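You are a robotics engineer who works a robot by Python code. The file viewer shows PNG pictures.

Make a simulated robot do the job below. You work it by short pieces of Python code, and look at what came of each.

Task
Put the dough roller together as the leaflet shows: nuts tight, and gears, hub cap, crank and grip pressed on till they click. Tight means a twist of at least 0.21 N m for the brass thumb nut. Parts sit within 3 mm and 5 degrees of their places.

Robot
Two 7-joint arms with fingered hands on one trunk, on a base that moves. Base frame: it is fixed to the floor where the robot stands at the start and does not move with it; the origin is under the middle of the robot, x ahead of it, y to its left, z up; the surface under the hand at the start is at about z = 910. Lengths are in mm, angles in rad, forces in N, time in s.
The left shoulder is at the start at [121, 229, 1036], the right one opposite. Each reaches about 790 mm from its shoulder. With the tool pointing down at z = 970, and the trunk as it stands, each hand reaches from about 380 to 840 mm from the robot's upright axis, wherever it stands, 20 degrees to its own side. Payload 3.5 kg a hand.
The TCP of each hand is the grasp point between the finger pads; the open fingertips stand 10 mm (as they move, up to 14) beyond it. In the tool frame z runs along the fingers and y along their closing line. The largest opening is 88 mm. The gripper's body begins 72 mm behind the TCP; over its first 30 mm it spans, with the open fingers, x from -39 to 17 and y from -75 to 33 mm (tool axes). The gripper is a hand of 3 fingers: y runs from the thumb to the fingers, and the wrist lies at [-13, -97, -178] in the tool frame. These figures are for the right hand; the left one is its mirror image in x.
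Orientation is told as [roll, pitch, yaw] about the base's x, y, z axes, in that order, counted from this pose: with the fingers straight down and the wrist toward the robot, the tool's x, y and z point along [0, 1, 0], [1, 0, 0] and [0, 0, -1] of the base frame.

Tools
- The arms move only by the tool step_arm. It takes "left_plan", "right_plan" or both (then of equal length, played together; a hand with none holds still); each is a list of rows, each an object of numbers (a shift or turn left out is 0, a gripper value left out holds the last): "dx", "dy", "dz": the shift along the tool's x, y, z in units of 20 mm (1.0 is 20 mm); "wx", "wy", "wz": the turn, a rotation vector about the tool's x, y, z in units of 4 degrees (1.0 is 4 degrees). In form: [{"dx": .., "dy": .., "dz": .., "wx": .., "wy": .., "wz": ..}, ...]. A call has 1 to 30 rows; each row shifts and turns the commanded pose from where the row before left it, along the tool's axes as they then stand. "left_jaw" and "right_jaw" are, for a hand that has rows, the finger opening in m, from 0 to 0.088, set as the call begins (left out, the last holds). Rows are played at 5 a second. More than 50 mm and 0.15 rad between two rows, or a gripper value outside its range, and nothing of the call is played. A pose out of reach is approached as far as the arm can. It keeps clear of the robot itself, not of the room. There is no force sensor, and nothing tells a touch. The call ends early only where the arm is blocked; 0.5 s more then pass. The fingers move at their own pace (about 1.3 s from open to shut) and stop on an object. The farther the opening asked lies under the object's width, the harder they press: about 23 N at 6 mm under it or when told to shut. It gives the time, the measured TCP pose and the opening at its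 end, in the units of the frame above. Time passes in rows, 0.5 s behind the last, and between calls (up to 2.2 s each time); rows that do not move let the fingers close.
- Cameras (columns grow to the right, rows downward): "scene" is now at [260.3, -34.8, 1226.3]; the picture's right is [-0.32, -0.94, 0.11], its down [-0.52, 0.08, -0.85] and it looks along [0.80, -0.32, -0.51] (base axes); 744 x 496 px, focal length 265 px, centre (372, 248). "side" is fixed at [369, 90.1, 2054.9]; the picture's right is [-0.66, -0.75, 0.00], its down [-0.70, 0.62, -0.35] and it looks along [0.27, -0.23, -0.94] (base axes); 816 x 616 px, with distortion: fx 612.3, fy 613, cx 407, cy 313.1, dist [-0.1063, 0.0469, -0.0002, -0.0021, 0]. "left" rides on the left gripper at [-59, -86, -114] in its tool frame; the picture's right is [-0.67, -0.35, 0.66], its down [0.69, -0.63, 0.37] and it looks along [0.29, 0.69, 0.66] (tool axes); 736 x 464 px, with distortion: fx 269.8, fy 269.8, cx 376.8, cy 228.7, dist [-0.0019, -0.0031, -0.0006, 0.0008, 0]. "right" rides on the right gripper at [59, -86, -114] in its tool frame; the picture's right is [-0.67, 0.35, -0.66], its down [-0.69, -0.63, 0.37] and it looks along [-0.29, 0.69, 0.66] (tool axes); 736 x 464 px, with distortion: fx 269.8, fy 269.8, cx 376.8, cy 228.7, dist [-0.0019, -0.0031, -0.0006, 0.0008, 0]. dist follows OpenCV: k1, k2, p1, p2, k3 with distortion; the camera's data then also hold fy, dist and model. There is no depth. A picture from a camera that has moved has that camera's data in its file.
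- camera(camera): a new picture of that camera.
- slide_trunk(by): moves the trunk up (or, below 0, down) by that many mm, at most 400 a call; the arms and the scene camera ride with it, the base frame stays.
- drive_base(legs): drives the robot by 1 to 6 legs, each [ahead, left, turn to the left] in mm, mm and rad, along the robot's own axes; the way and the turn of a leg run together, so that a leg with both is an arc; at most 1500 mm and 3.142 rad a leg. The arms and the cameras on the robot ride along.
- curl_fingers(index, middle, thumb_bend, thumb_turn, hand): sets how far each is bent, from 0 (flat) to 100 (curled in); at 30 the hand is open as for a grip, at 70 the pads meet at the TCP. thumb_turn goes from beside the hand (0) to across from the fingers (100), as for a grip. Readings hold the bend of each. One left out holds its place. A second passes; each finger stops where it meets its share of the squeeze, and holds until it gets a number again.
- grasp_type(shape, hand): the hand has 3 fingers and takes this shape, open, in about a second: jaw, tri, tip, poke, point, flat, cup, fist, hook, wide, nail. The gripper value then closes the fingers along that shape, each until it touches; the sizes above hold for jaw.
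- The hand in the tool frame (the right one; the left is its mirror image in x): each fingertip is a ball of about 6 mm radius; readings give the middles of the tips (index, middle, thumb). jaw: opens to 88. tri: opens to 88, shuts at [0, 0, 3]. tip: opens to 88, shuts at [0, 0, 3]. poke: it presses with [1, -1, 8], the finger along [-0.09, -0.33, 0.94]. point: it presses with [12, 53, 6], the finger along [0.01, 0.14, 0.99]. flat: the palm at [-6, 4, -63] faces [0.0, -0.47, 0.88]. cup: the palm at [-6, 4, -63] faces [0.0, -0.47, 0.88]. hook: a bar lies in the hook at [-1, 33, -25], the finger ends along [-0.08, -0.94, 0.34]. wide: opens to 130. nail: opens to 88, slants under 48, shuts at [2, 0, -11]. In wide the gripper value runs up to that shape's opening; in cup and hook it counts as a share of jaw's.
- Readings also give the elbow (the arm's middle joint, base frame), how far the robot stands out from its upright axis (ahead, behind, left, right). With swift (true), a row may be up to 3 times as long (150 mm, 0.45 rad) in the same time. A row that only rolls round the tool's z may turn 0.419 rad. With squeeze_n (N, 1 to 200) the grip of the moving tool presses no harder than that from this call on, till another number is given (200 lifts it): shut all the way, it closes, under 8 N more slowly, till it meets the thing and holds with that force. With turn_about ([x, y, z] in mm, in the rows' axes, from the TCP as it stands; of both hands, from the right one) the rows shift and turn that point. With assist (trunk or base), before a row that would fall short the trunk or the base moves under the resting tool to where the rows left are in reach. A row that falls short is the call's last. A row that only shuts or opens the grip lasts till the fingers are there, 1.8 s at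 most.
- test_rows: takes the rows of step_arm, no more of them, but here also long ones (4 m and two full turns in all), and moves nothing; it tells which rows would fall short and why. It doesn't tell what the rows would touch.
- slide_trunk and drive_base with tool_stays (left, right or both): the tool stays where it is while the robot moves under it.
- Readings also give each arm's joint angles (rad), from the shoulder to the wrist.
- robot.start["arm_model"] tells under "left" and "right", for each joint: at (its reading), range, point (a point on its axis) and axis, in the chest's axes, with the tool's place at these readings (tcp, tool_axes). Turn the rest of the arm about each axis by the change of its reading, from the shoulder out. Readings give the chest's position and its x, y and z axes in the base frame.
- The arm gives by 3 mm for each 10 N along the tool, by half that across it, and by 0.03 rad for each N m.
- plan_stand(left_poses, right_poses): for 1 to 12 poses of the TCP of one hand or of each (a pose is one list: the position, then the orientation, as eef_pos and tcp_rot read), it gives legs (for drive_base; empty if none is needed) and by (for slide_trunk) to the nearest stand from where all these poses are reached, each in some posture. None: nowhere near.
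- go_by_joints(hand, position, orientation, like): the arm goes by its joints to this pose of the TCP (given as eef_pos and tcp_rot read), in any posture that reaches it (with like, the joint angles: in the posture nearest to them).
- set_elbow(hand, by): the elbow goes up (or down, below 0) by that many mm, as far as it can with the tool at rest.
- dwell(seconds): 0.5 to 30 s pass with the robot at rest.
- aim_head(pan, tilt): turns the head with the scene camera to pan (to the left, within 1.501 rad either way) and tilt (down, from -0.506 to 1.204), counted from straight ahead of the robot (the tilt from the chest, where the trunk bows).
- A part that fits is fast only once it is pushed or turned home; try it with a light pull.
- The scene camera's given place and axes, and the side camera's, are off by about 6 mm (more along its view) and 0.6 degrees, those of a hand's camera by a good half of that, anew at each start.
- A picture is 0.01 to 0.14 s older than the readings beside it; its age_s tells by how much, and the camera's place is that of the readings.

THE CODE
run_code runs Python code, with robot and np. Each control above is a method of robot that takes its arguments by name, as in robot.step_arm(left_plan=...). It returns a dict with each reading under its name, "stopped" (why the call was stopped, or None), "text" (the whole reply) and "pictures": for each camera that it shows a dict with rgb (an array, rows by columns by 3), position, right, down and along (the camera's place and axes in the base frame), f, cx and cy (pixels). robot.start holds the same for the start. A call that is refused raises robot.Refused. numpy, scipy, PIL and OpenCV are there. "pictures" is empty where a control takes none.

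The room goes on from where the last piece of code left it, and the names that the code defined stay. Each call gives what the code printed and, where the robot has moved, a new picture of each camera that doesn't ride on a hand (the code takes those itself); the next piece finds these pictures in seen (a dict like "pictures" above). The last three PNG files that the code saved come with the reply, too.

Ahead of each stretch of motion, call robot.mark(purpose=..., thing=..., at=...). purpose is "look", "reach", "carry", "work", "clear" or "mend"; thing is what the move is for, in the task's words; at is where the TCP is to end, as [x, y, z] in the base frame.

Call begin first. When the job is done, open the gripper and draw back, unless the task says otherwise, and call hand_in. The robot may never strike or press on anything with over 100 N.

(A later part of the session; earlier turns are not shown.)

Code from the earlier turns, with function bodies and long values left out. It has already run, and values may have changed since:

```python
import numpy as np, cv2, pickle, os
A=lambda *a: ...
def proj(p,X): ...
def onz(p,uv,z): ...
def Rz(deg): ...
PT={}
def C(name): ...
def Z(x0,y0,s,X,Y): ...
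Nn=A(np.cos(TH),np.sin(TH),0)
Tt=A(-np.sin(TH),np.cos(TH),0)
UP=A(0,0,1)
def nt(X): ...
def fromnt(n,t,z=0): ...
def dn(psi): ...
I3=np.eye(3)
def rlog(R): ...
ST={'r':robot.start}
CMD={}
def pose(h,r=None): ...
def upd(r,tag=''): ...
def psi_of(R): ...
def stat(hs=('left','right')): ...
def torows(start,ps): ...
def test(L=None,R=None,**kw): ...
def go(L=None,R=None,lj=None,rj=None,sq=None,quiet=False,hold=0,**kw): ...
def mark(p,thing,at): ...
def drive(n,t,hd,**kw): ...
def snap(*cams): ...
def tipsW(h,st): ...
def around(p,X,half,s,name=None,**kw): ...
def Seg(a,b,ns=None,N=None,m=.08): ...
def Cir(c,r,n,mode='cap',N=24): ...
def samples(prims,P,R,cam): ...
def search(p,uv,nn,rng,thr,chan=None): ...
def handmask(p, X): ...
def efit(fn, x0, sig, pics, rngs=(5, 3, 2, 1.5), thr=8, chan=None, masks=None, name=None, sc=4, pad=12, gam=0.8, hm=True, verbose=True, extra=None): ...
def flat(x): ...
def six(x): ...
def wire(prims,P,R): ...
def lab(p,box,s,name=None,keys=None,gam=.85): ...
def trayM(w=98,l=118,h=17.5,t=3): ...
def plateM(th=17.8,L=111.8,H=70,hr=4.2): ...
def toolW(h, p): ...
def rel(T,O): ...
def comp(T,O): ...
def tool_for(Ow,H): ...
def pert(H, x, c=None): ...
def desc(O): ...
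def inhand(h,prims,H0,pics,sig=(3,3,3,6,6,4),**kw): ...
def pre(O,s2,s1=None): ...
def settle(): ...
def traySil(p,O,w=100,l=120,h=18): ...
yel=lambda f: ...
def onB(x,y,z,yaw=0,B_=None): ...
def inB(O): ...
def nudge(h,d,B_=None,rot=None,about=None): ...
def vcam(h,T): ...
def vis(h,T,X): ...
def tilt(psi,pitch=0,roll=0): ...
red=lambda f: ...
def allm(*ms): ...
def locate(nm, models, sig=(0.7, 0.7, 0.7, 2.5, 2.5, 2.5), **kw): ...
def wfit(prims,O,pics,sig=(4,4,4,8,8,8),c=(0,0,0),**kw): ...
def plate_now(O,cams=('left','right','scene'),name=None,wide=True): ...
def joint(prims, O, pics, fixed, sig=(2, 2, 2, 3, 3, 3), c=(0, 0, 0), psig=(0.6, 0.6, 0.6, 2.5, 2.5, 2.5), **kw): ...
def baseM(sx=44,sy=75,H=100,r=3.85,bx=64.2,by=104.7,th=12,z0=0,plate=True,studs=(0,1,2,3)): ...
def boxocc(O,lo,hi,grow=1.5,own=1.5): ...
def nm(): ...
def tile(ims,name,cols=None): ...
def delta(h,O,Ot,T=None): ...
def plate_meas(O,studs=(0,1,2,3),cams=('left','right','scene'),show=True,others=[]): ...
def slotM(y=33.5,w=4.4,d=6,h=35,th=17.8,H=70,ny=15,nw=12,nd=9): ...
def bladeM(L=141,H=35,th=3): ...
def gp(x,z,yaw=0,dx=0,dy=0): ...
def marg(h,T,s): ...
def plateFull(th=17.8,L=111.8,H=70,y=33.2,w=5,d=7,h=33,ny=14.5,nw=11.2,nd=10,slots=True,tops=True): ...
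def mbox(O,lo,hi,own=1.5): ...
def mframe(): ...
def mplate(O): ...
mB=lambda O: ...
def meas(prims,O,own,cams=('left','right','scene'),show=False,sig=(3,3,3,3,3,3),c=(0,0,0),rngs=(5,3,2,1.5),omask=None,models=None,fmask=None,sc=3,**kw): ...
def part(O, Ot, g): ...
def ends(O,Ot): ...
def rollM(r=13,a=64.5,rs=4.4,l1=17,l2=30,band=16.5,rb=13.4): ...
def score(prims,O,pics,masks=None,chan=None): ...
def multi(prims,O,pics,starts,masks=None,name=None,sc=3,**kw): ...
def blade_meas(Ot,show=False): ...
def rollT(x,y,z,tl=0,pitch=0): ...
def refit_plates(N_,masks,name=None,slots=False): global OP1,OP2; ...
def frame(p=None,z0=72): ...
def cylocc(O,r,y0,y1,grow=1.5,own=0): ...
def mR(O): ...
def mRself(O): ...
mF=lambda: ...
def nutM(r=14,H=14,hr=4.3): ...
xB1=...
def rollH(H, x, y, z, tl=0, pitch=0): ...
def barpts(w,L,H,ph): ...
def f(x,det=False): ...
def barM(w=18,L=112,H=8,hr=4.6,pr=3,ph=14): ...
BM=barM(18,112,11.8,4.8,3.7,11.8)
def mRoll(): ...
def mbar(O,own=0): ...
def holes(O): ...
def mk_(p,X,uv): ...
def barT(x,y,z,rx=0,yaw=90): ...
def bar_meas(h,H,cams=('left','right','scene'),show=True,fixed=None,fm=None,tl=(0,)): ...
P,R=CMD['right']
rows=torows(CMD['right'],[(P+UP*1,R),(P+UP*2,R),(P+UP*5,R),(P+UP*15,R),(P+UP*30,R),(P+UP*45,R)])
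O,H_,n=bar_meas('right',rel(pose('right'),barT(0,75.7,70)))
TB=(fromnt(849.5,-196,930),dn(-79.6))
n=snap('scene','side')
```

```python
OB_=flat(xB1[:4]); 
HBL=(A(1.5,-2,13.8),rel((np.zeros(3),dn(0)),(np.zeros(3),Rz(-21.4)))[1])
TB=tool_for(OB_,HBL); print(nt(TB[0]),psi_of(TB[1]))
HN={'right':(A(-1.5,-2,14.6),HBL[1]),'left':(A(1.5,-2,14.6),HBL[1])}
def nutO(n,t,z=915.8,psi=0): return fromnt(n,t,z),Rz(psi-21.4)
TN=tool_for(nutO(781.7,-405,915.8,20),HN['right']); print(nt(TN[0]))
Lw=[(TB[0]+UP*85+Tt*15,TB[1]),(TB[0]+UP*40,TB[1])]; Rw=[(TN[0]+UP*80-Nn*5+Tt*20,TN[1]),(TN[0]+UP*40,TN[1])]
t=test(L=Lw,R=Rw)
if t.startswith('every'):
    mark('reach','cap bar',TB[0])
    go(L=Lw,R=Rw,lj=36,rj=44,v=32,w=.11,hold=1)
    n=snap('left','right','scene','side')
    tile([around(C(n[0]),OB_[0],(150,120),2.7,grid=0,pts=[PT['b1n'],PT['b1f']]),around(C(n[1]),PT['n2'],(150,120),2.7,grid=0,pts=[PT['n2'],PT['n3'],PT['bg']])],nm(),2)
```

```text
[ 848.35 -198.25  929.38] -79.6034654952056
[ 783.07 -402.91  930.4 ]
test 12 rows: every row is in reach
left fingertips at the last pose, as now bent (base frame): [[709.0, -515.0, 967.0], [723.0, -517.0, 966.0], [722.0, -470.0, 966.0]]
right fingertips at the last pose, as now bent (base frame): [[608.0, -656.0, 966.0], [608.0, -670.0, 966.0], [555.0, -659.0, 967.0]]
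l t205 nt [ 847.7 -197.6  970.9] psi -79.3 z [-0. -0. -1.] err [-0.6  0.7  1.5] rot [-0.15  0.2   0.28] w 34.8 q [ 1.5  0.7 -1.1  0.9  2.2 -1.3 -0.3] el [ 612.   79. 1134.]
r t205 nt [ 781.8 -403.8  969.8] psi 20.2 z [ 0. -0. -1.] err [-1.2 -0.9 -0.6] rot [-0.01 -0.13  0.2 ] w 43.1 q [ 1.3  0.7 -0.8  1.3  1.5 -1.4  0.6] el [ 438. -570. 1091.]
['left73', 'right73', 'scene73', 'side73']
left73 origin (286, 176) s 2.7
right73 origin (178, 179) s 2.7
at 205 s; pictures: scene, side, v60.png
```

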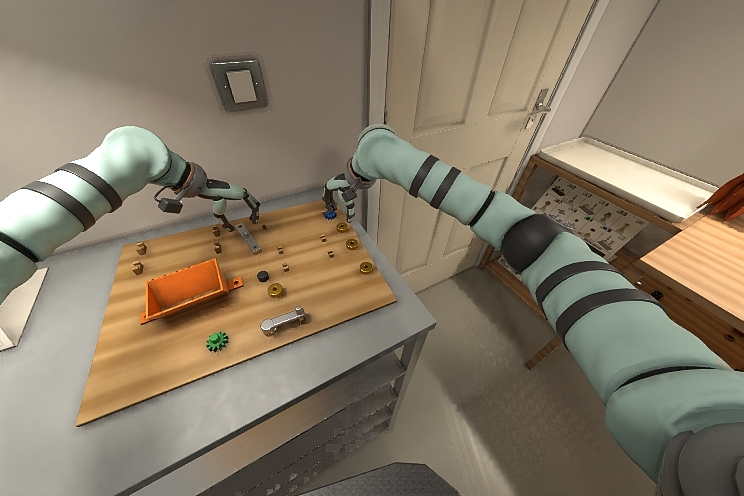

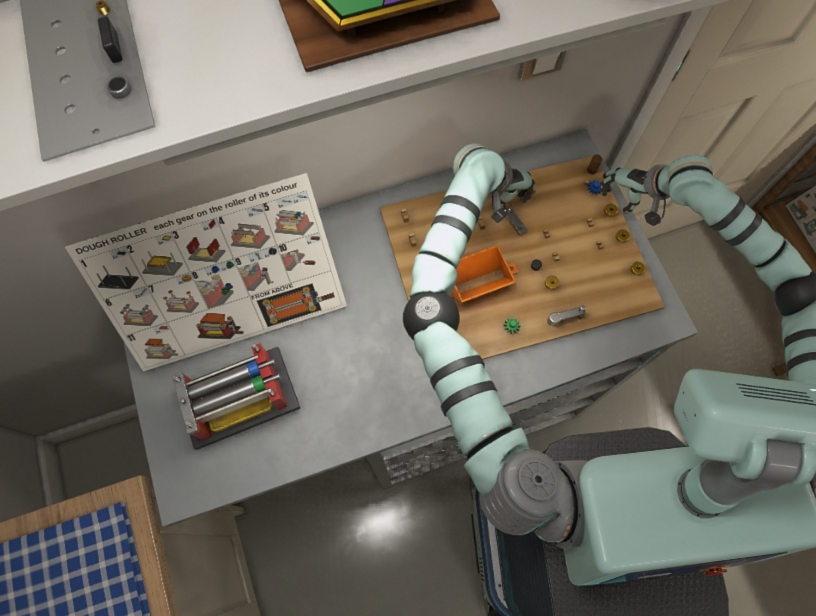

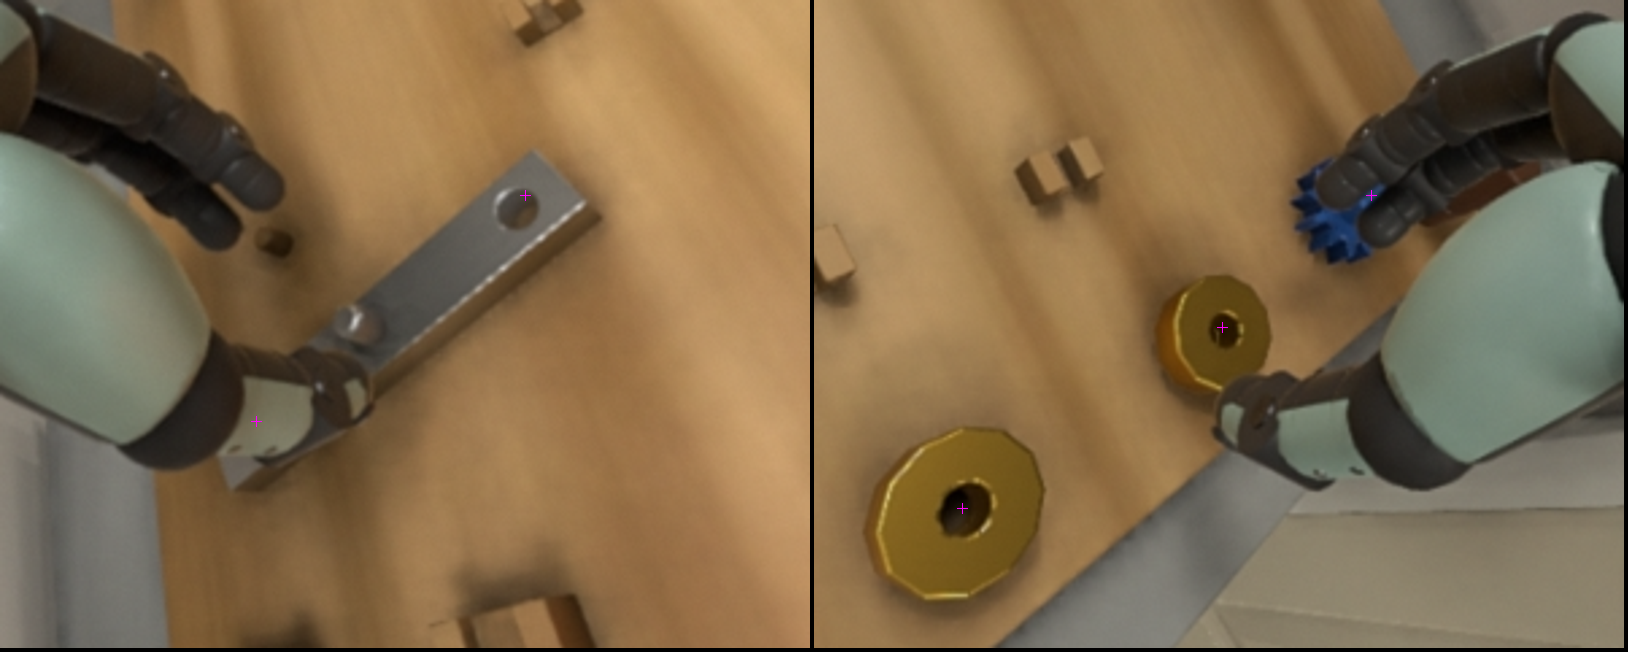

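```python
def nutM(r=13.5,H=13.6,h0=3,hr=4.3,ch=.8,ph=0,N=12):
    o=[]; an=np.radians(ph)+np.arange(N+1)*2*np.pi/N
    for a,b in zip(an[:-1],an[1:]):
        nn=A(np.cos((a+b)/2),np.sin((a+b)/2),0); pa=A(np.cos(a),np.sin(a),0); pb=A(np.cos(b),np.sin(b),0)
        o.append(('f',pa*(r-ch/2)+UP*(H-ch/2),pb*(r-ch/2)+UP*(H-ch/2),nn))
        o.append(Seg(pa*r+UP*h0,pb*r+UP*h0,[nn],N=3,m=.2))
    o=[Seg(q[1],q[2],[q[3],(0,0,1)],N=3,m=.2) if q[0]=='f' else q for q in o]
    return o+[Cir((0,0,H),hr,(0,0,1),'hole',14)]
OBm=multi(BM,OB_,['left73'],[(dx,dy,0,0,0,0) for dx in(-2,0,2) for dy in(-3,0,3)],sig=(4,4,2,1,1,3),rngs=(5,3,2,1.5),thr=4,name=nm(),sc=4); print(desc(OBm))
tile([around(C('scene73'),PT['n2'],(25,20),14,grid=0),around(C('side73'),PT['n2'],(25,20),14,grid=0),around(C('right73'),PT['n2'],(40,35),9,grid=0),around(C('right73'),PT['n3'],(45,40),8,grid=0)],nm(),2)
```

```text
scores [82, 82, 67, 67, 59, 59, 56, 54, 30]
fit [ 0.09  0.04 -0.09  0.23 -0.37  0.13] sd [0.21 0.13 0.43 0.47 0.42 0.24]  left73 94/103 0.24
nt [ 853.1  -194.76  915.4 ]  rx,ry,yaw [  0.84  -1.93 -79.17]
scene73 origin (316, 205) s 14
side73 origin (585, 188) s 14
right73 origin (288, 264) s 9
right73 origin (187, 326) s 8
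at 205 s; pictures: v61.png, v62.png
```

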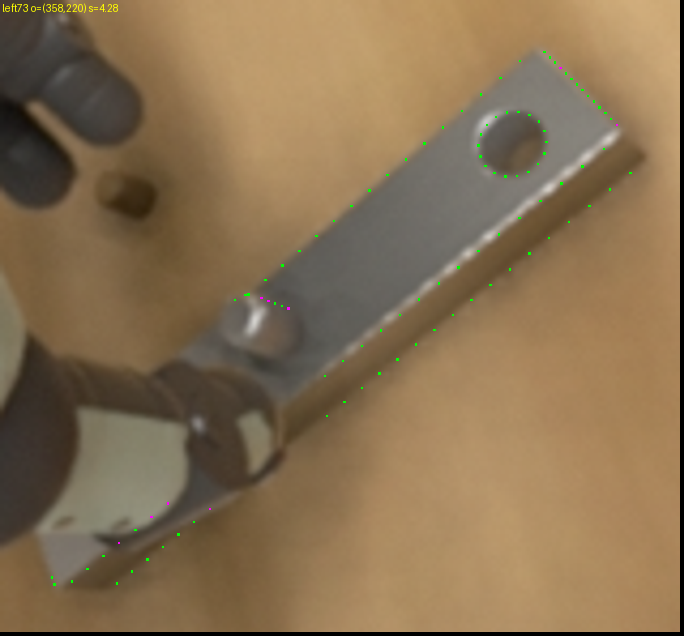

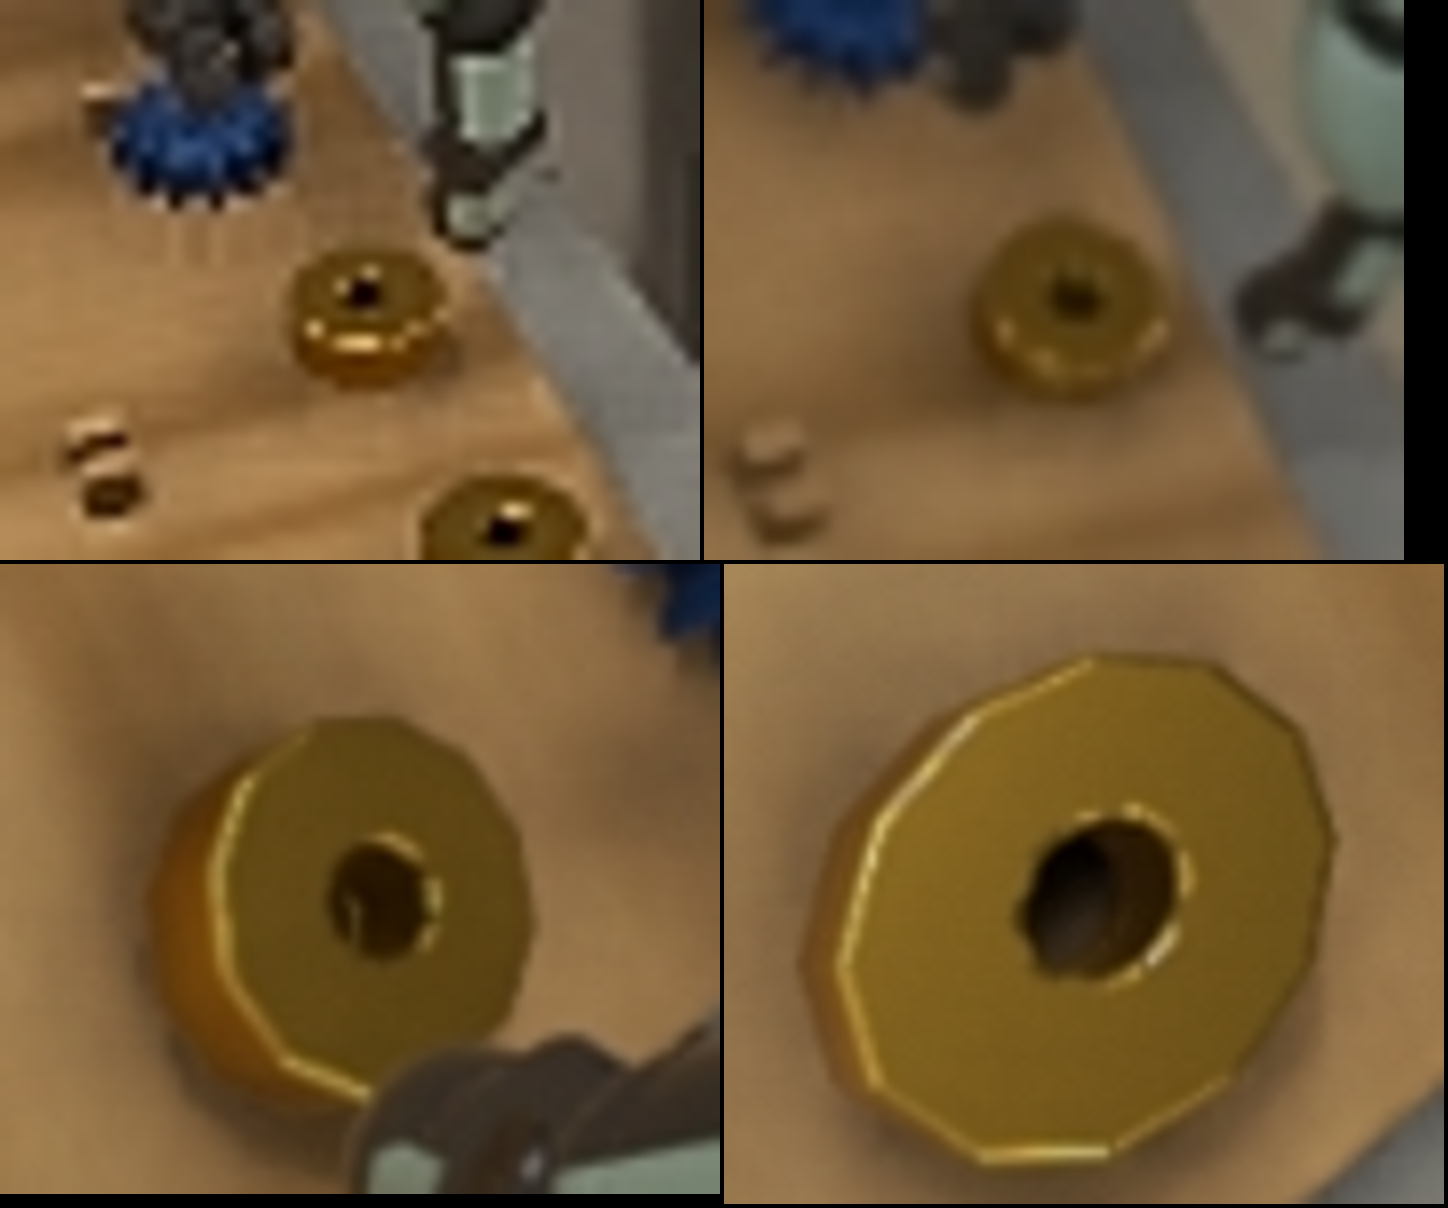

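```python
p=C('right73')
V=[(1092,660),(1213,664),(1301,733),(1336,842),(1315,972),(1232,1080),(1112,1153),(982,1160),(875,1083),(843,968),(876,828),(970,717)]
X=A([nt(onz(p,Z(187,326,8,a-724,b-564),929.5)) for a,b in V]); c=X.mean(0); d=X-c
print(c,np.hypot(d[:,0],d[:,1]).round(1),(np.degrees(np.arctan2(d[:,1],d[:,0]))%30).round(1))
ph3=np.median(np.degrees(np.arctan2(d[:,1],d[:,0]))%30)
def fn(x,p):
    m=nutM(x[7],x[8],x[9],x[10]); 
    return [(m,*nutO(x[0],x[1],x[6],x[2])),(m,*nutO(x[3],x[4],x[6],x[5]))]
best=[]
for ph in (0,10,20):
    x=efit(fn,[781.7,-405,ph,c[0],c[1],ph3,915.8,14,13.6,3,4.3],[2,2,15,2,2,15,.01,1,1,2,1],['right73','scene73','side73'],rngs=(3,2,1.5),thr=4,name=nm() if ph==10 else None,sc=4)
```

```text
[ 717.53 -401.84  929.5 ] [13.8 14.  13.9 13.9 14.1 13.7 13.7 13.7 13.7 13.6 13.7 13.7] [4.1 3.7 2.9 2.7 2.  2.9 2.9 3.3 1.2 3.8 3.6 3.9]
fit [ 782.56 -405.9    -6.34  717.93 -401.96    2.71  915.8    14.58   12.64    3.99    4.2 ] sd [0.21 0.12 2.08 0.08 0.08 1.13 0.01 0.05 0.31 0.35 0.07]  right73 107/119 0.30 scene73 104/136 0.36 side73 102/136 0.37
fit [ 782.56 -405.97   11.06  717.94 -401.97    2.67  915.8    14.58   12.61    3.9     4.2 ] sd [0.21 0.12 2.24 0.08 0.08 1.13 0.01 0.05 0.31 0.35 0.07]  right73 104/121 0.29 scene73 101/136 0.35 side73 104/136 0.37
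fit [ 782.62 -405.93   19.71  717.94 -401.97    2.71  915.8    14.58   12.6     3.92    4.19] sd [0.21 0.12 2.27 0.09 0.08 1.13 0.01 0.05 0.31 0.35 0.07]  right73 106/120 0.27 scene73 102/133 0.35 side73 98/133 0.37
at 205 s; pictures: v63.png
```

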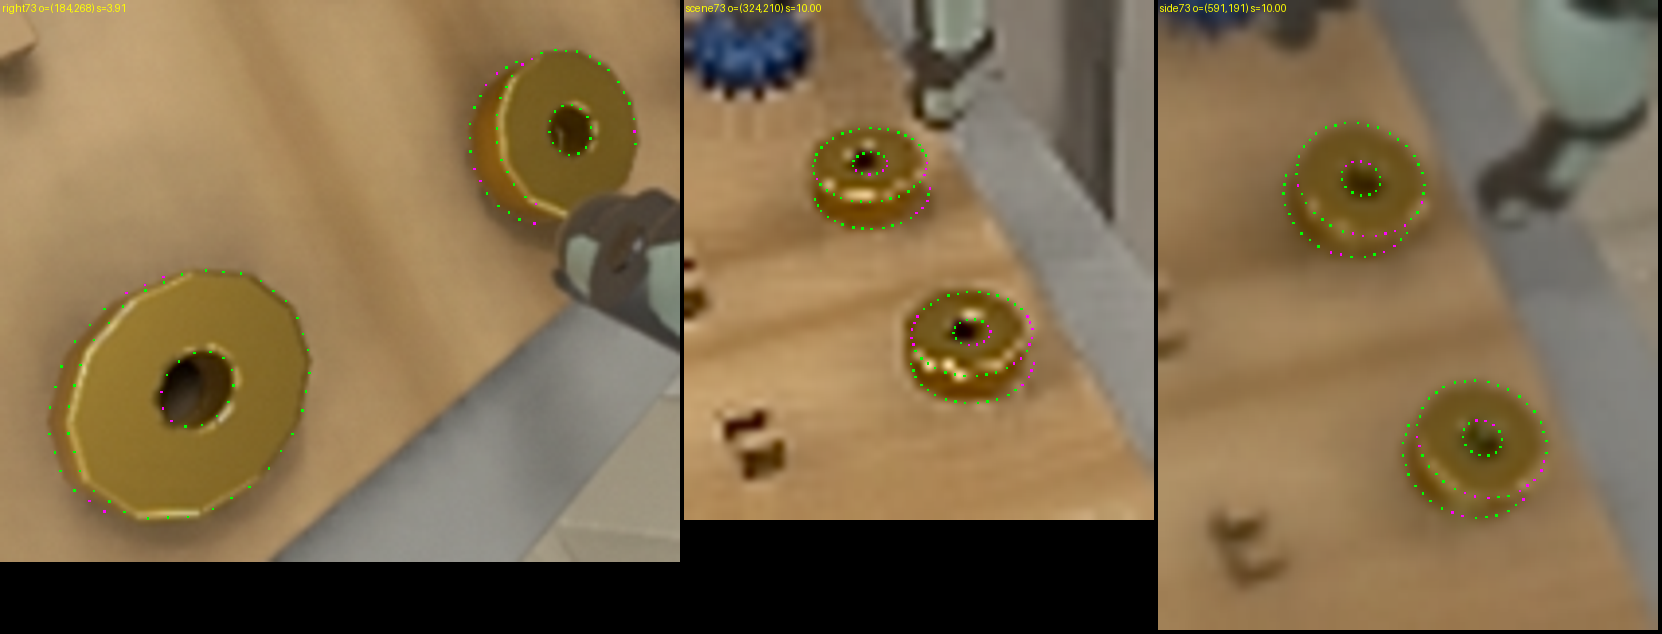

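```python
V=[(240,785),(215,880),(228,975),(290,1062),(365,1095)]
X=A([nt(onz(p,Z(288,264,9,a,b-564),928.6)) for a,b in V]); d=X-A(782.6,-405.9,0); an=np.degrees(np.arctan2(d[:,1],d[:,0])); print(an%30,np.hypot(d[:,0],d[:,1]))
ph2=np.degrees(np.angle(np.exp(1j*np.radians(an*12)).mean()))/12; psi=(ph2+15-5)%30+5; print(ph2,psi)
NM=nutM(14.5,13,3.8,4.25)
HN={'right':(A(-2,-1.5,14.2),HBL[1]),'left':(A(2,-1.5,14.2),HBL[1])}
TN=tool_for(nutO(782.6,-405.9,915.8,psi),HN['right'])
TB=tool_for(flat([853.1,-194.8,915.6,-79.2]),(A(1.5,-2,13.8),HBL[1]))
eL=pose('left')[0]-CMD['left'][0]; eR=pose('right')[0]-CMD['right'][0]
TBc=(TB[0]-eL*.6,TB[1]); TNc=(TN[0]-eR*.6,TN[1])
mark('reach','cap bar',TB[0])
go(L=[(TBc[0]+UP*20,TB[1]),(TBc[0]+UP*.8,TB[1])],R=[(TNc[0]+UP*20,TN[1]),TNc],v=12,w=.06,hold=1)
print(nt(pose('left')[0]-TB[0]),nt(pose('right')[0]-TN[0]))
n=snap('left','right')
tile([around(C(n[0]),TB[0],(130,110),3,grid=0),around(C(n[1]),TN[0],(110,110),3,grid=0)],nm(),2)
```

```text
[21.75 21.88 19.7  21.59 18.46] [13.84 13.58 13.78 13.9  13.98]
-9.31199792471765 5.68800207528235
l t208 nt [ 852.4 -198.9  929.9] psi -79.3 z [-0.   -0.01 -1.  ] err [ 0.1 -1.4  0.6] rot [-0.27  0.18 -0.13] w 34.8 q [ 1.4  0.7 -1.1  0.9  2.2 -1.3 -0.4] el [ 607.   67. 1112.]
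r t208 nt [ 784.6 -402.6  930.9] psi 5.8 z [-0. -0. -1.] err [-0.1  0.7  0.5] rot [-0.02  0.23  0.13] w 43.1 q [ 1.3  0.6 -0.9  1.3  1.3 -1.4  0.9] el [ 436. -563. 1073.]
[ 0.43 -1.83  0.5 ] [0.69 1.18 0.9 ]
['left74', 'right74']
left74 origin (258, 166) s 3
right74 origin (257, 173) s 3
at 208 s; pictures: scene, side, v64.png
```

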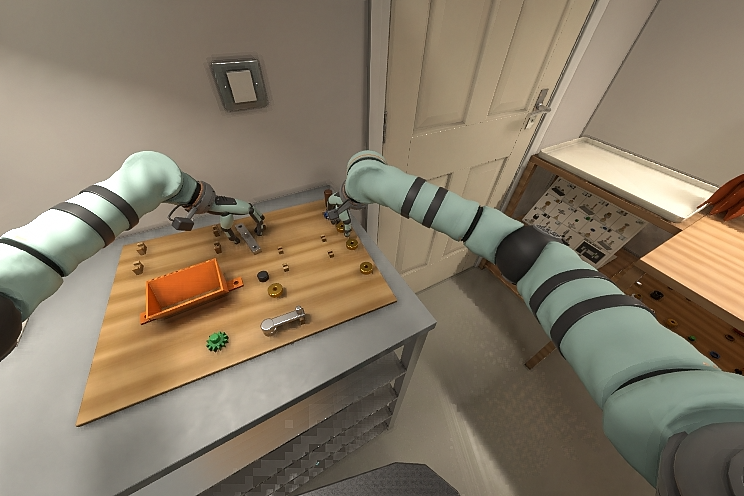

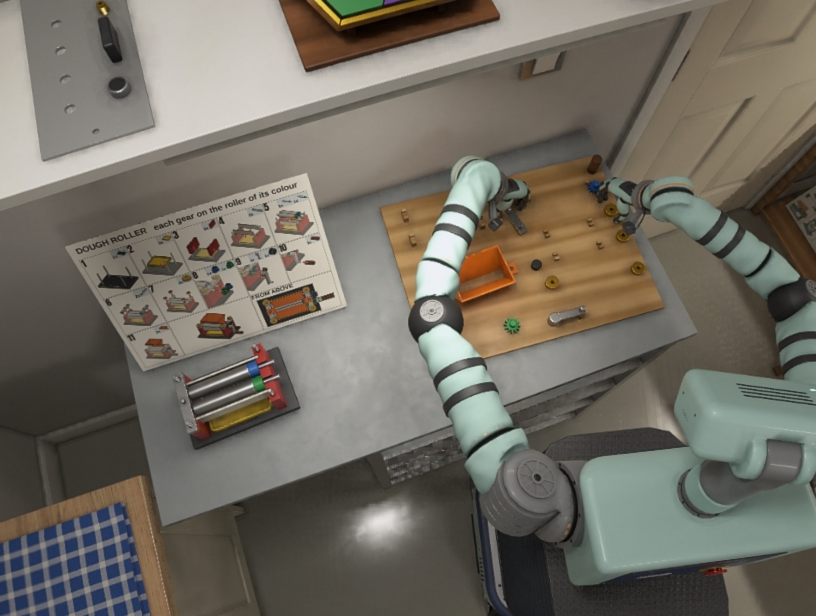

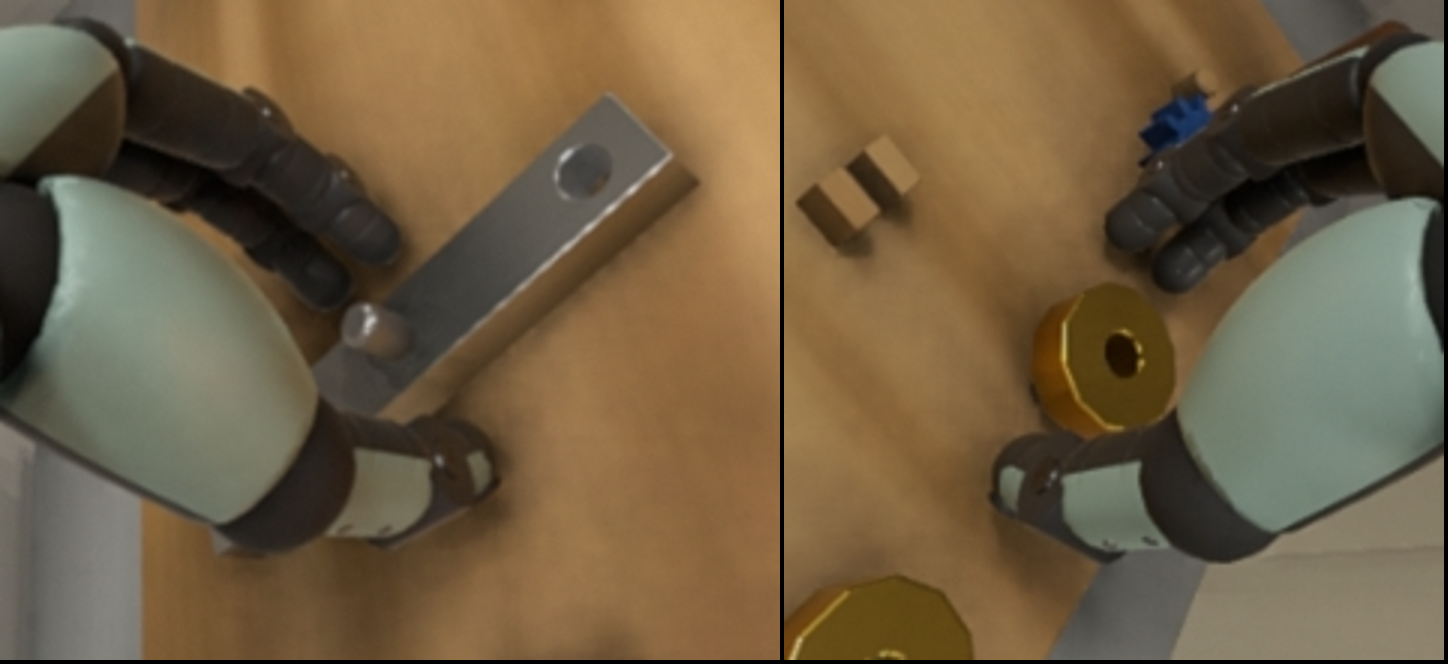

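```python
dl=(TB[0]-pose('left')[0])*.7; dr=(TN[0]-pose('right')[0])*.7
go(L=[(CMD['left'][0]+dl,TB[1])],R=[(CMD['right'][0]+dr,TN[1])],lj=4,rj=16,sq=8,hold=6)
print(ST['r']['left_fingertips'],ST['r']['right_fingertips'])
mark('carry','cap bar',CMD['left'][0]+UP*30)
go(L=[(CMD['left'][0]+UP*30,TB[1])],R=[(CMD['right'][0]+UP*30,TN[1])],v=12)
n=snap('left','right','scene')
HL=inhand('left',BM,(A(1.5,-2,13.8),HBL[1]),[n[0]],sig=(3,3,2,4,4,3),thr=4,name=nm(),sc=3)
HR=inhand('right',NM,comp(HN['right'],(np.zeros(3),Rz(15))),[n[1]],sig=(3,3,1,5,5,5),thr=4,name=nm(),sc=3)
def hd(H): return '%s %s'%(H[0].round(1),np.degrees(rlog(H[1]@HBL[1].T)).round(1))
print(hd(HL),hd(HR))
```

```text
l t209 nt [ 851.4 -196.6  929.6] psi -79.3 z [-0.   -0.01 -1.  ] err [-0.6 -0.4  0.7] rot [-0.27  0.18 -0.13] w 12.8 q [ 1.4  0.7 -1.1  0.9  2.2 -1.3 -0.4] el [ 610.   69. 1111.]
r t209 nt [ 784.  -403.5  928. ] psi 5.8 z [-0. -0. -1.] err [-0.2  0.6 -1.7] rot [-0.02  0.23  0.13] w 23.4 q [ 1.3  0.6 -0.9  1.3  1.3 -1.4  0.9] el [ 434. -562. 1072.]
[[-6.0, 11.3, 4.4], [8.8, 11.7, 3.3], [-0.1, -14.6, 1.8]] [[5.1, 15.4, 2.7], [-9.5, 18.7, 3.2], [-0.3, -17.8, 1.9]]
l t211 nt [ 852.3 -196.1  959.3] psi -79.3 z [-0.   -0.01 -1.  ] err [0.3 0.  0.4] rot [-0.27  0.18 -0.13] w 12.1 q [ 1.5  0.7 -1.1  0.9  2.2 -1.3 -0.4] el [ 611.   69. 1137.]
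r t211 nt [ 784.7 -403.2  958.7] psi 5.8 z [-0. -0. -1.] err [ 0.6  0.9 -1. ] rot [-0.02  0.23  0.13] w 23.4 q [ 1.3  0.6 -0.9  1.3  1.3 -1.4  1. ] el [ 440. -566. 1090.]
['left75', 'right75', 'scene75']
fit [-1.01 -0.25 -1.86 -2.12 -2.16  0.53] sd [0.12 0.48 0.73 1.01 0.67 0.43]  left75 29/85 0.30
fit [ 2.19 -1.46  0.4   3.61  2.25  2.75] sd [0.43 0.73 0.96 1.78 2.44 2.73]  right75 13/29 0.25
[-0.  -1.7 12. ] [-2.1 -2.2  0.5] [ 0.8 -3.9 14.5] [  3.3   2.7 -12.2]
at 211 s; pictures: scene, side, v65.png, v66.png
```

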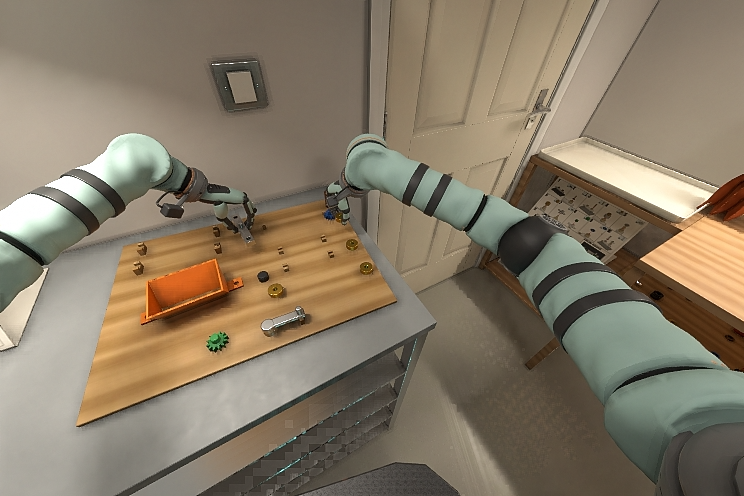

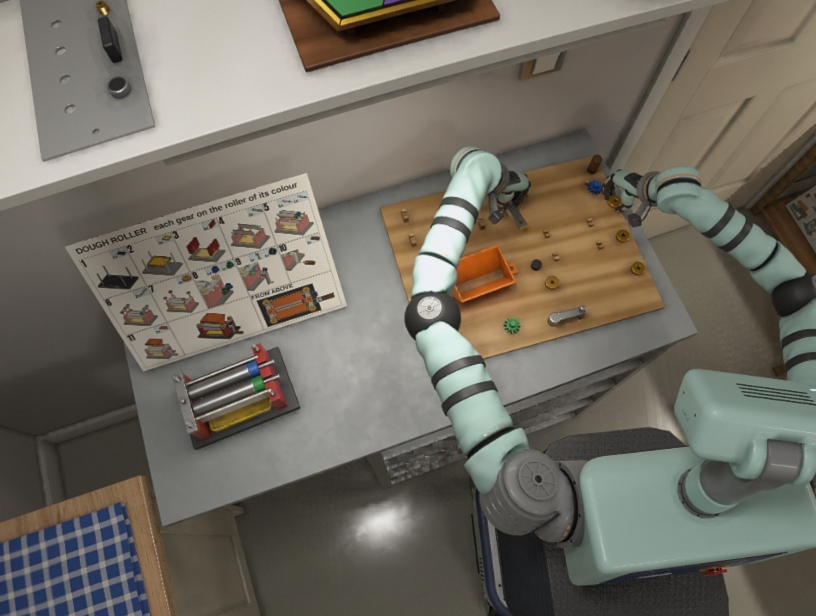

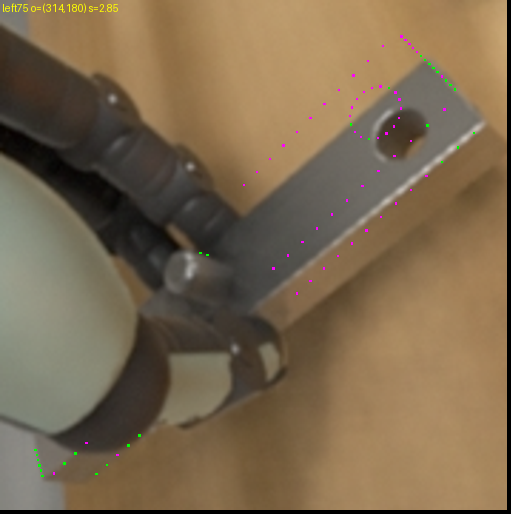

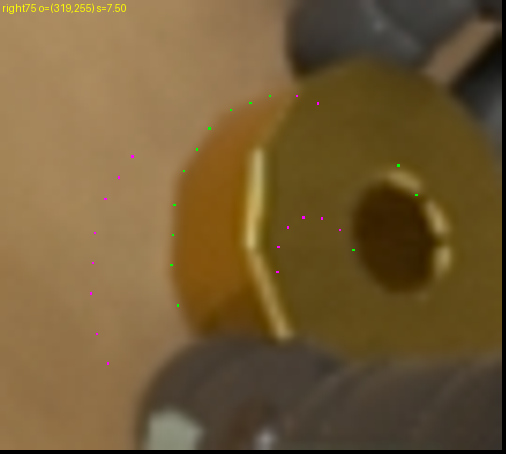

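```python
TL=pose('left'); TR=pose('right')
O=multi(BM,comp(TL,(A(1.5,-2,13.8),HBL[1])),[n[0]],[(dx,0,0,0,0,a) for dx in(-3,-1.5,0) for a in(-4,0,4)],sig=(4,4,2,4,4,4),rngs=(5,3,2,1.5),thr=4,name=nm(),sc=3); HL=rel(TL,O); print(hd(HL))
p=C(n[1]); im=around(p,TR[0],(55,50),8,grid=0,pts=list(tipsW('right',ST['r'])))
tile([im,around(C(n[2]),TR[0],(20,20),16,grid=0)],nm())
```

```text
scores [67, 66, 60, 60, 59, 28, 21, 19, 17]
fit [ 0.01  0.04 -0.08  0.06  0.07  0.07] sd [0.22 0.12 0.29 0.31 0.48 0.23]  left75 76/94 0.23
[ 0.3 -3.6 15.4] [-0.   1.2  2.5]
right75 origin (310, 236) s 8
scene75 origin (320, 196) s 16
at 211 s; pictures: v67.png, v68.png
```

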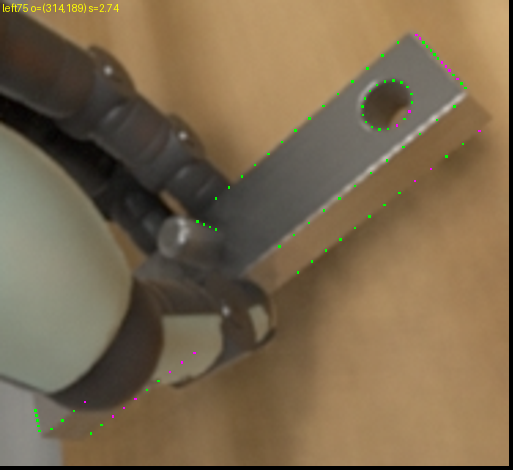

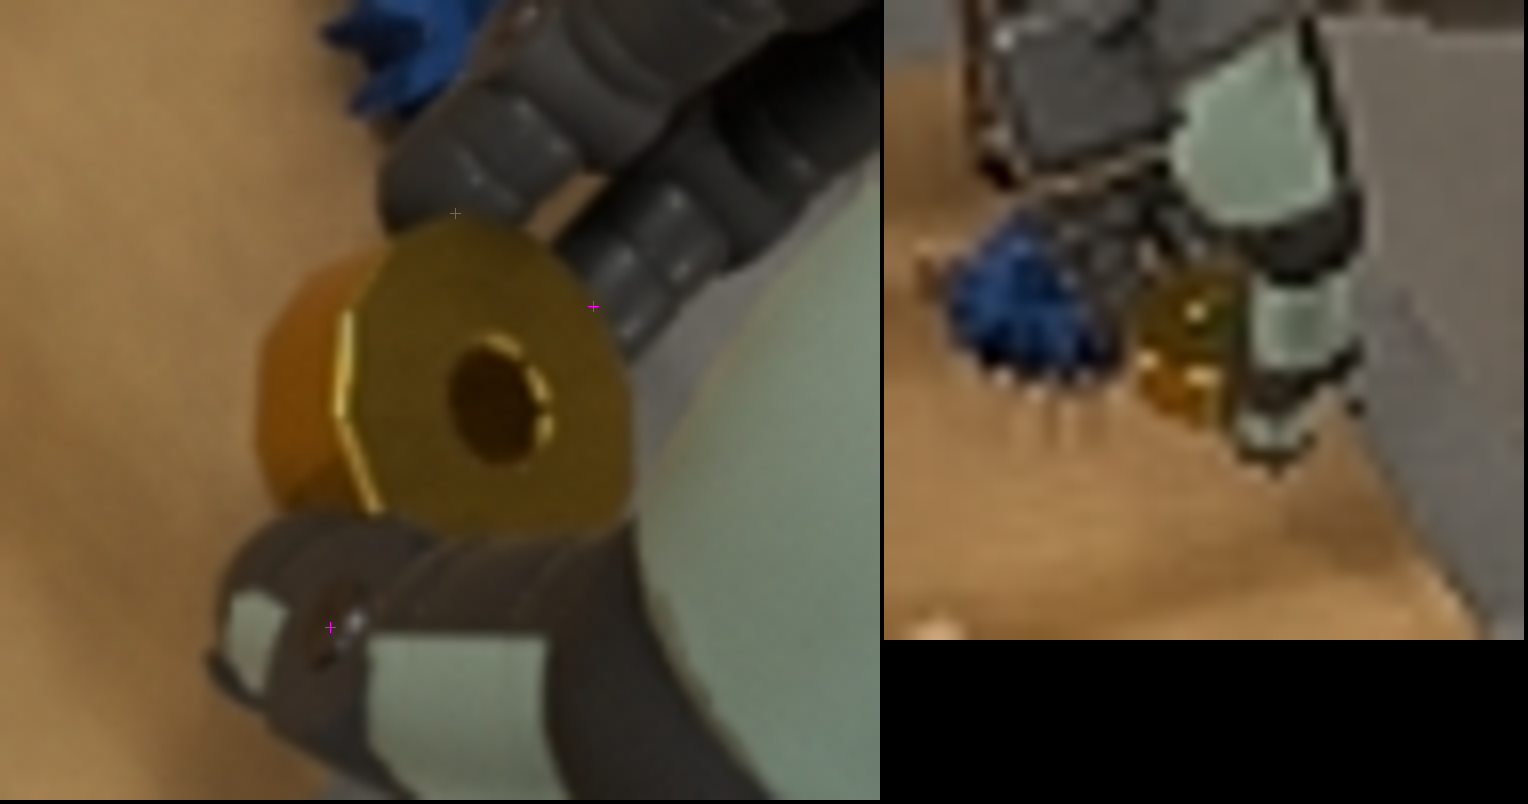

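```python
def capmask(p,X,caps):
    c=p['position']; D=X-c; Ln=np.linalg.norm(D,axis=1); D=D/Ln[:,None]; hid=np.zeros(len(X),bool)
    for a,b,r in caps:
        for u in np.linspace(0,1,9):
            o=a+(b-a)*u-c; s=D@o; hid|=((o@o-s*s)<r*r)&(s>0)&(s<Ln)
    return hid
def fingmask(p,X,uv):
    caps=[]
    for h in('left','right'):
        P,R=toolW(h,p); T=A(p['st'][h+'_fingertips']); m=A(1 if h=='right' else -1,1,1)
        c=[(T[2]+A(0,-3,2),T[2]*A(1,.8,0)+A(0,-13,-35),9),(T[2]*A(1,.8,0)+A(0,-13,-35),A(-3,-30,-80)*m,15),(T[0]+A(0,1,0),T[0]*A(1,.75,0)+A(0,19,-40),7.5),(T[1]+A(0,1,0),T[1]*A(1,.75,0)+A(0,19,-40),7.5),
              (T[0]*A(1,.75,0)+A(0,17,-40),A(3,15,-75)*m,12),(T[1]*A(1,.75,0)+A(0,17,-40),A(-14,15,-75)*m,12),(A(-10,-10,-85)*m,A(-13,-50,-125)*m,34),(A(-13,-70,-145)*m,A(-13,-105,-190)*m,48)]
        caps+=[(P+R@a,P+R@b,r) for a,b,r in c]
    return ~capmask(p,X,caps)
def score(prims,O,pics,masks=None,chan=None,hm=True):
    s=0
    for k in pics:
        p=C(k); X,T,V=samples(prims(p,O) if callable(prims) else prims,*O,p['position']); uv=proj(p,X); t=proj(p,X+.2*T)-uv; t/=np.linalg.norm(t,axis=1)[:,None]+1e-12
        d,ok=search(p,uv,np.stack([t[:,1],-t[:,0]],1),1.5,4,chan)
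        if hm: V=V&~handmask(p,X)
        if masks: V=V&masks(p,X,uv)
        s+=(np.exp(-(d/.6)**2)*ok*V).sum()
    return s
def multi(prims,O,pics,starts,masks=None,name=None,sc=3,**kw):
    res=[]
    for x in starts:
        o=wfit(prims,comp(O,pert((np.zeros(3),I3),A(x))),pics,masks=masks,verbose=False,**kw); res.append((score(prims,o,pics,masks,hm=kw.get('hm',True)),o))
    res.sort(key=lambda r:-r[0]); print('  scores',[round(r[0]) for r in res]); kw['rngs']=(1.5,)
    return wfit(prims,res[0][1],pics,masks=masks,name=name,sc=sc,**kw)
n+=snap('side')
O=multi(NM,comp(TR,(A(-4,-1.5,12.5),HBL[1])),n[1:],[(0,dy,0,0,0,a) for dy in(-1.5,1) for a in(0,10,20)],sig=(3,3,2,5,5,10),rngs=(5,3,2,1.5),thr=4,name=nm(),sc=3.9,hm=False,masks=fingmask,c=(0,0,10)); HR=rel(TR,O); print(hd(HR))
O=multi(BM,comp(TL,HL),[n[0],n[2],n[3]],[(dx,0,dz,0,0,0) for dx in(-1.5,0) for dz in(0,2)],sig=(4,4,2,4,4,4),rngs=(4,3,2,1.5),thr=4,name=nm(),sc=3,hm=False,masks=fingmask); print(hd(rel(TL,O)))
```

```text
['side76']
  scores [75, 74, 73, 71, 71, 59]
fit [ 0.24 -0.21 -0.41  0.96 -0.52  1.3 ] sd [0.4  0.55 0.74 0.98 1.08 2.41]  right75 32/41 0.31 scene75 32/35 0.36 side76 34/51 0.38
[-0.8  1.5 10.5] [ -3.9   5.9 -18.7]
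  scores [205, 205, 204, 196]
fit [-0.01 -0.01  0.02  0.01 -0.03  0.01] sd [0.14 0.09 0.16 0.17 0.45 0.14]  left75 77/91 0.28 scene75 122/142 0.33 side76 70/96 0.46
[-0.  -4.2 14.5] [0.1 0.4 3. ]
at 211 s; pictures: v69.png, v70.png
```

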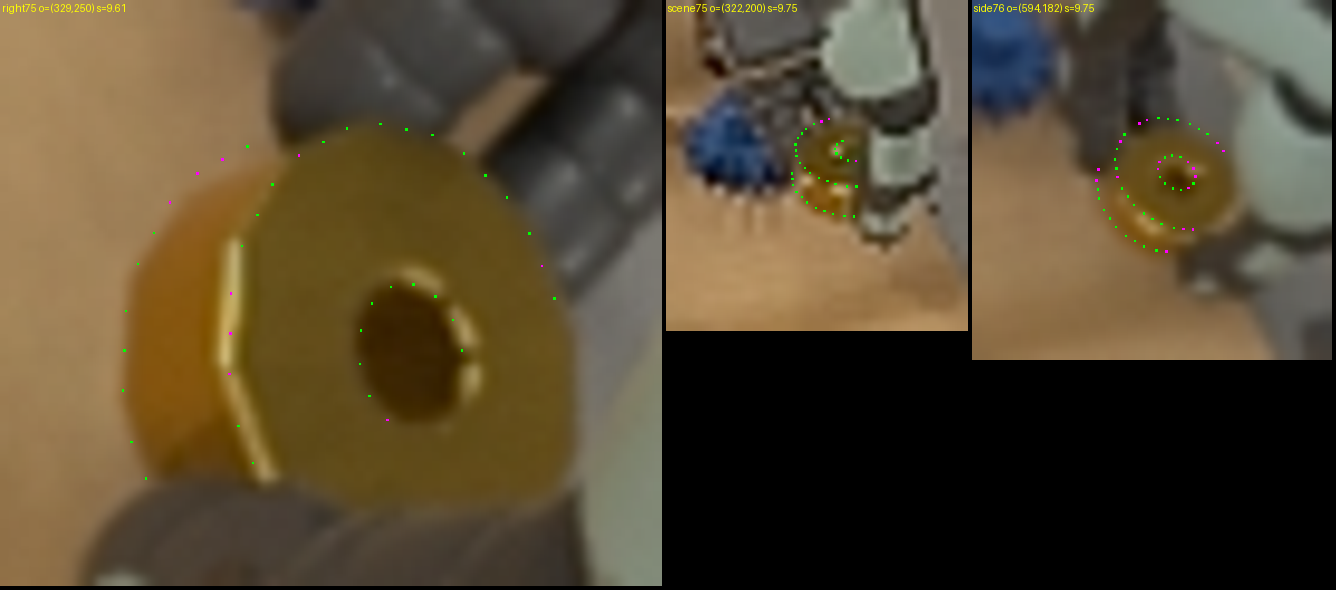

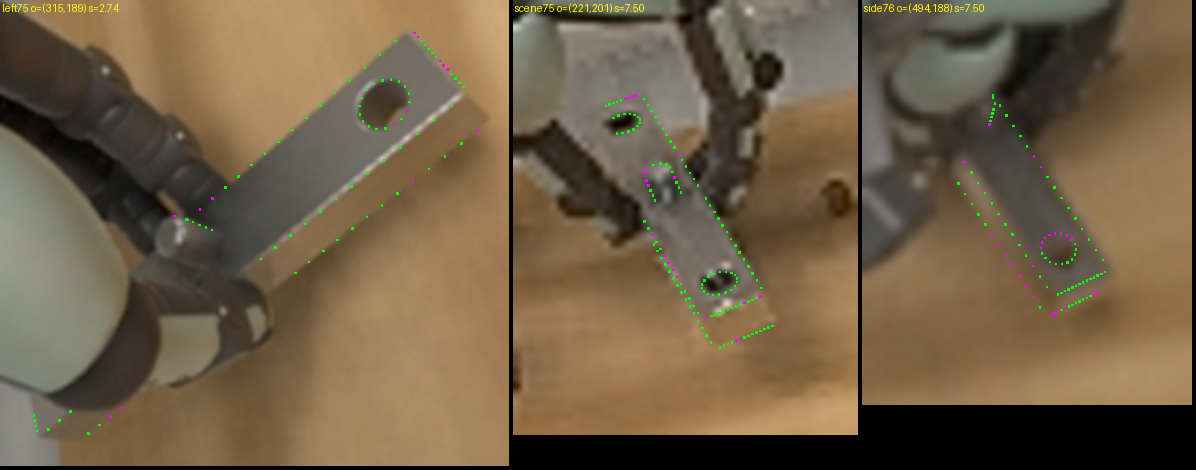

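```python
HL=rel(TL,O)
SA=(180,310,8)
Th=tool_for(onB(0,-74.5,106,-90),HL); print(nt(Th[0]),psi_of(Th[1]),marg('left',Th,SA))
VR=(fromnt(690,220,1045),tilt(45,10))
pl=pre((Th[0]+UP*28,Th[1]),SA); pr=pre((VR[0]+UP*20,VR[1]),SA); print(nt(pl[0]),nt(pr[0]))
Lw=[(CMD['left'][0]+UP*60-Nn*10,CMD['left'][1]),pl]; Rw=[(CMD['right'][0]+UP*60-Nn*10,CMD['right'][1]),pr]
t=test(L=Lw,R=Rw,blend=60)
if t.startswith('every'):
    mark('carry','cap bar',Th[0])
    go(L=Lw,R=Rw,v=28,w=.1,blend=60)
    drive(*SA); stat()
    Lw=[Th]; Rw=[VR]
    go(L=Lw,R=Rw,v=12,w=.05,hold=2)
```

```text
[ 665.1   366.74 1044.16] -84.13429529424005 0.45
[ 645.59 -290.31 1072.16] [ 612.38 -435.39 1065.  ]
test 12 rows: every row is in reach
left fingertips at the last pose, as now bent (base frame): [[485.0, -510.0, 1069.0], [495.0, -520.0, 1070.0], [505.0, -494.0, 1070.0]]
right fingertips at the last pose, as now bent (base frame): [[428.0, -623.0, 1064.0], [430.0, -638.0, 1065.0], [394.0, -628.0, 1059.0]]
l t215 nt [ 644.8 -289.2 1072.7] psi -106.4 z [-0.01  0.01 -1.  ] err [-0.8  1.1  0.5] rot [0.18 0.26 0.23] w 11.5 q [ 1.7  0.8 -1.1  1.6  2.4 -1.4 -0.1] el [ 611.   73. 1193.]
r t215 nt [ 612.  -435.6 1065.6] psi 22.4 z [ 0.16  0.06 -0.99] err [-0.3 -0.2  0.6] rot [-0.26  0.18 -0.07] w 23.4 q [ 1.1  1.2 -0.6  2.2  1.7 -1.4  0.9] el [ 307. -685. 1126.]
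stand [179.57 312.46   8.22]
l t218 nt [ 663.9  373.7 1072.2] psi -83.5 z [-0.01  0.   -1.  ] err [0. 0. 0.] rot [0. 0. 0.] w 12.1 q [ 1.7  0.8 -1.1  1.6  2.3 -1.4 -0.1] el [ 487.  696. 1189.]
r t218 nt [ 688.5  226.2 1064.3] psi 45.4 z [ 0.12  0.12 -0.98] err [0. 0. 0.] rot [0. 0. 0.] w 22.3 q [ 1.1  1.2 -0.6  2.2  1.7 -1.4  0.9] el [ 505. -121. 1126.]
l t220 nt [ 662.6  368.9 1044.7] psi -84.0 z [-0.01 -0.   -1.  ] err [-2.5  2.2  0.5] rot [-0.08  0.12  0.11] w 11.8 q [ 1.6  0.7 -1.1  1.6  2.3 -1.4 -0.1] el [ 493.  692. 1173.]
r t220 nt [ 688.4  223.  1046. ] psi 44.9 z [ 0.12  0.12 -0.98] err [-1.6  3.   1. ] rot [-0.14 -0.02 -0.13] w 22.3 q [ 1.   1.2 -0.6  2.2  1.6 -1.4  0.9] el [ 503. -123. 1116.]
at 220 s; pictures: scene, side
```

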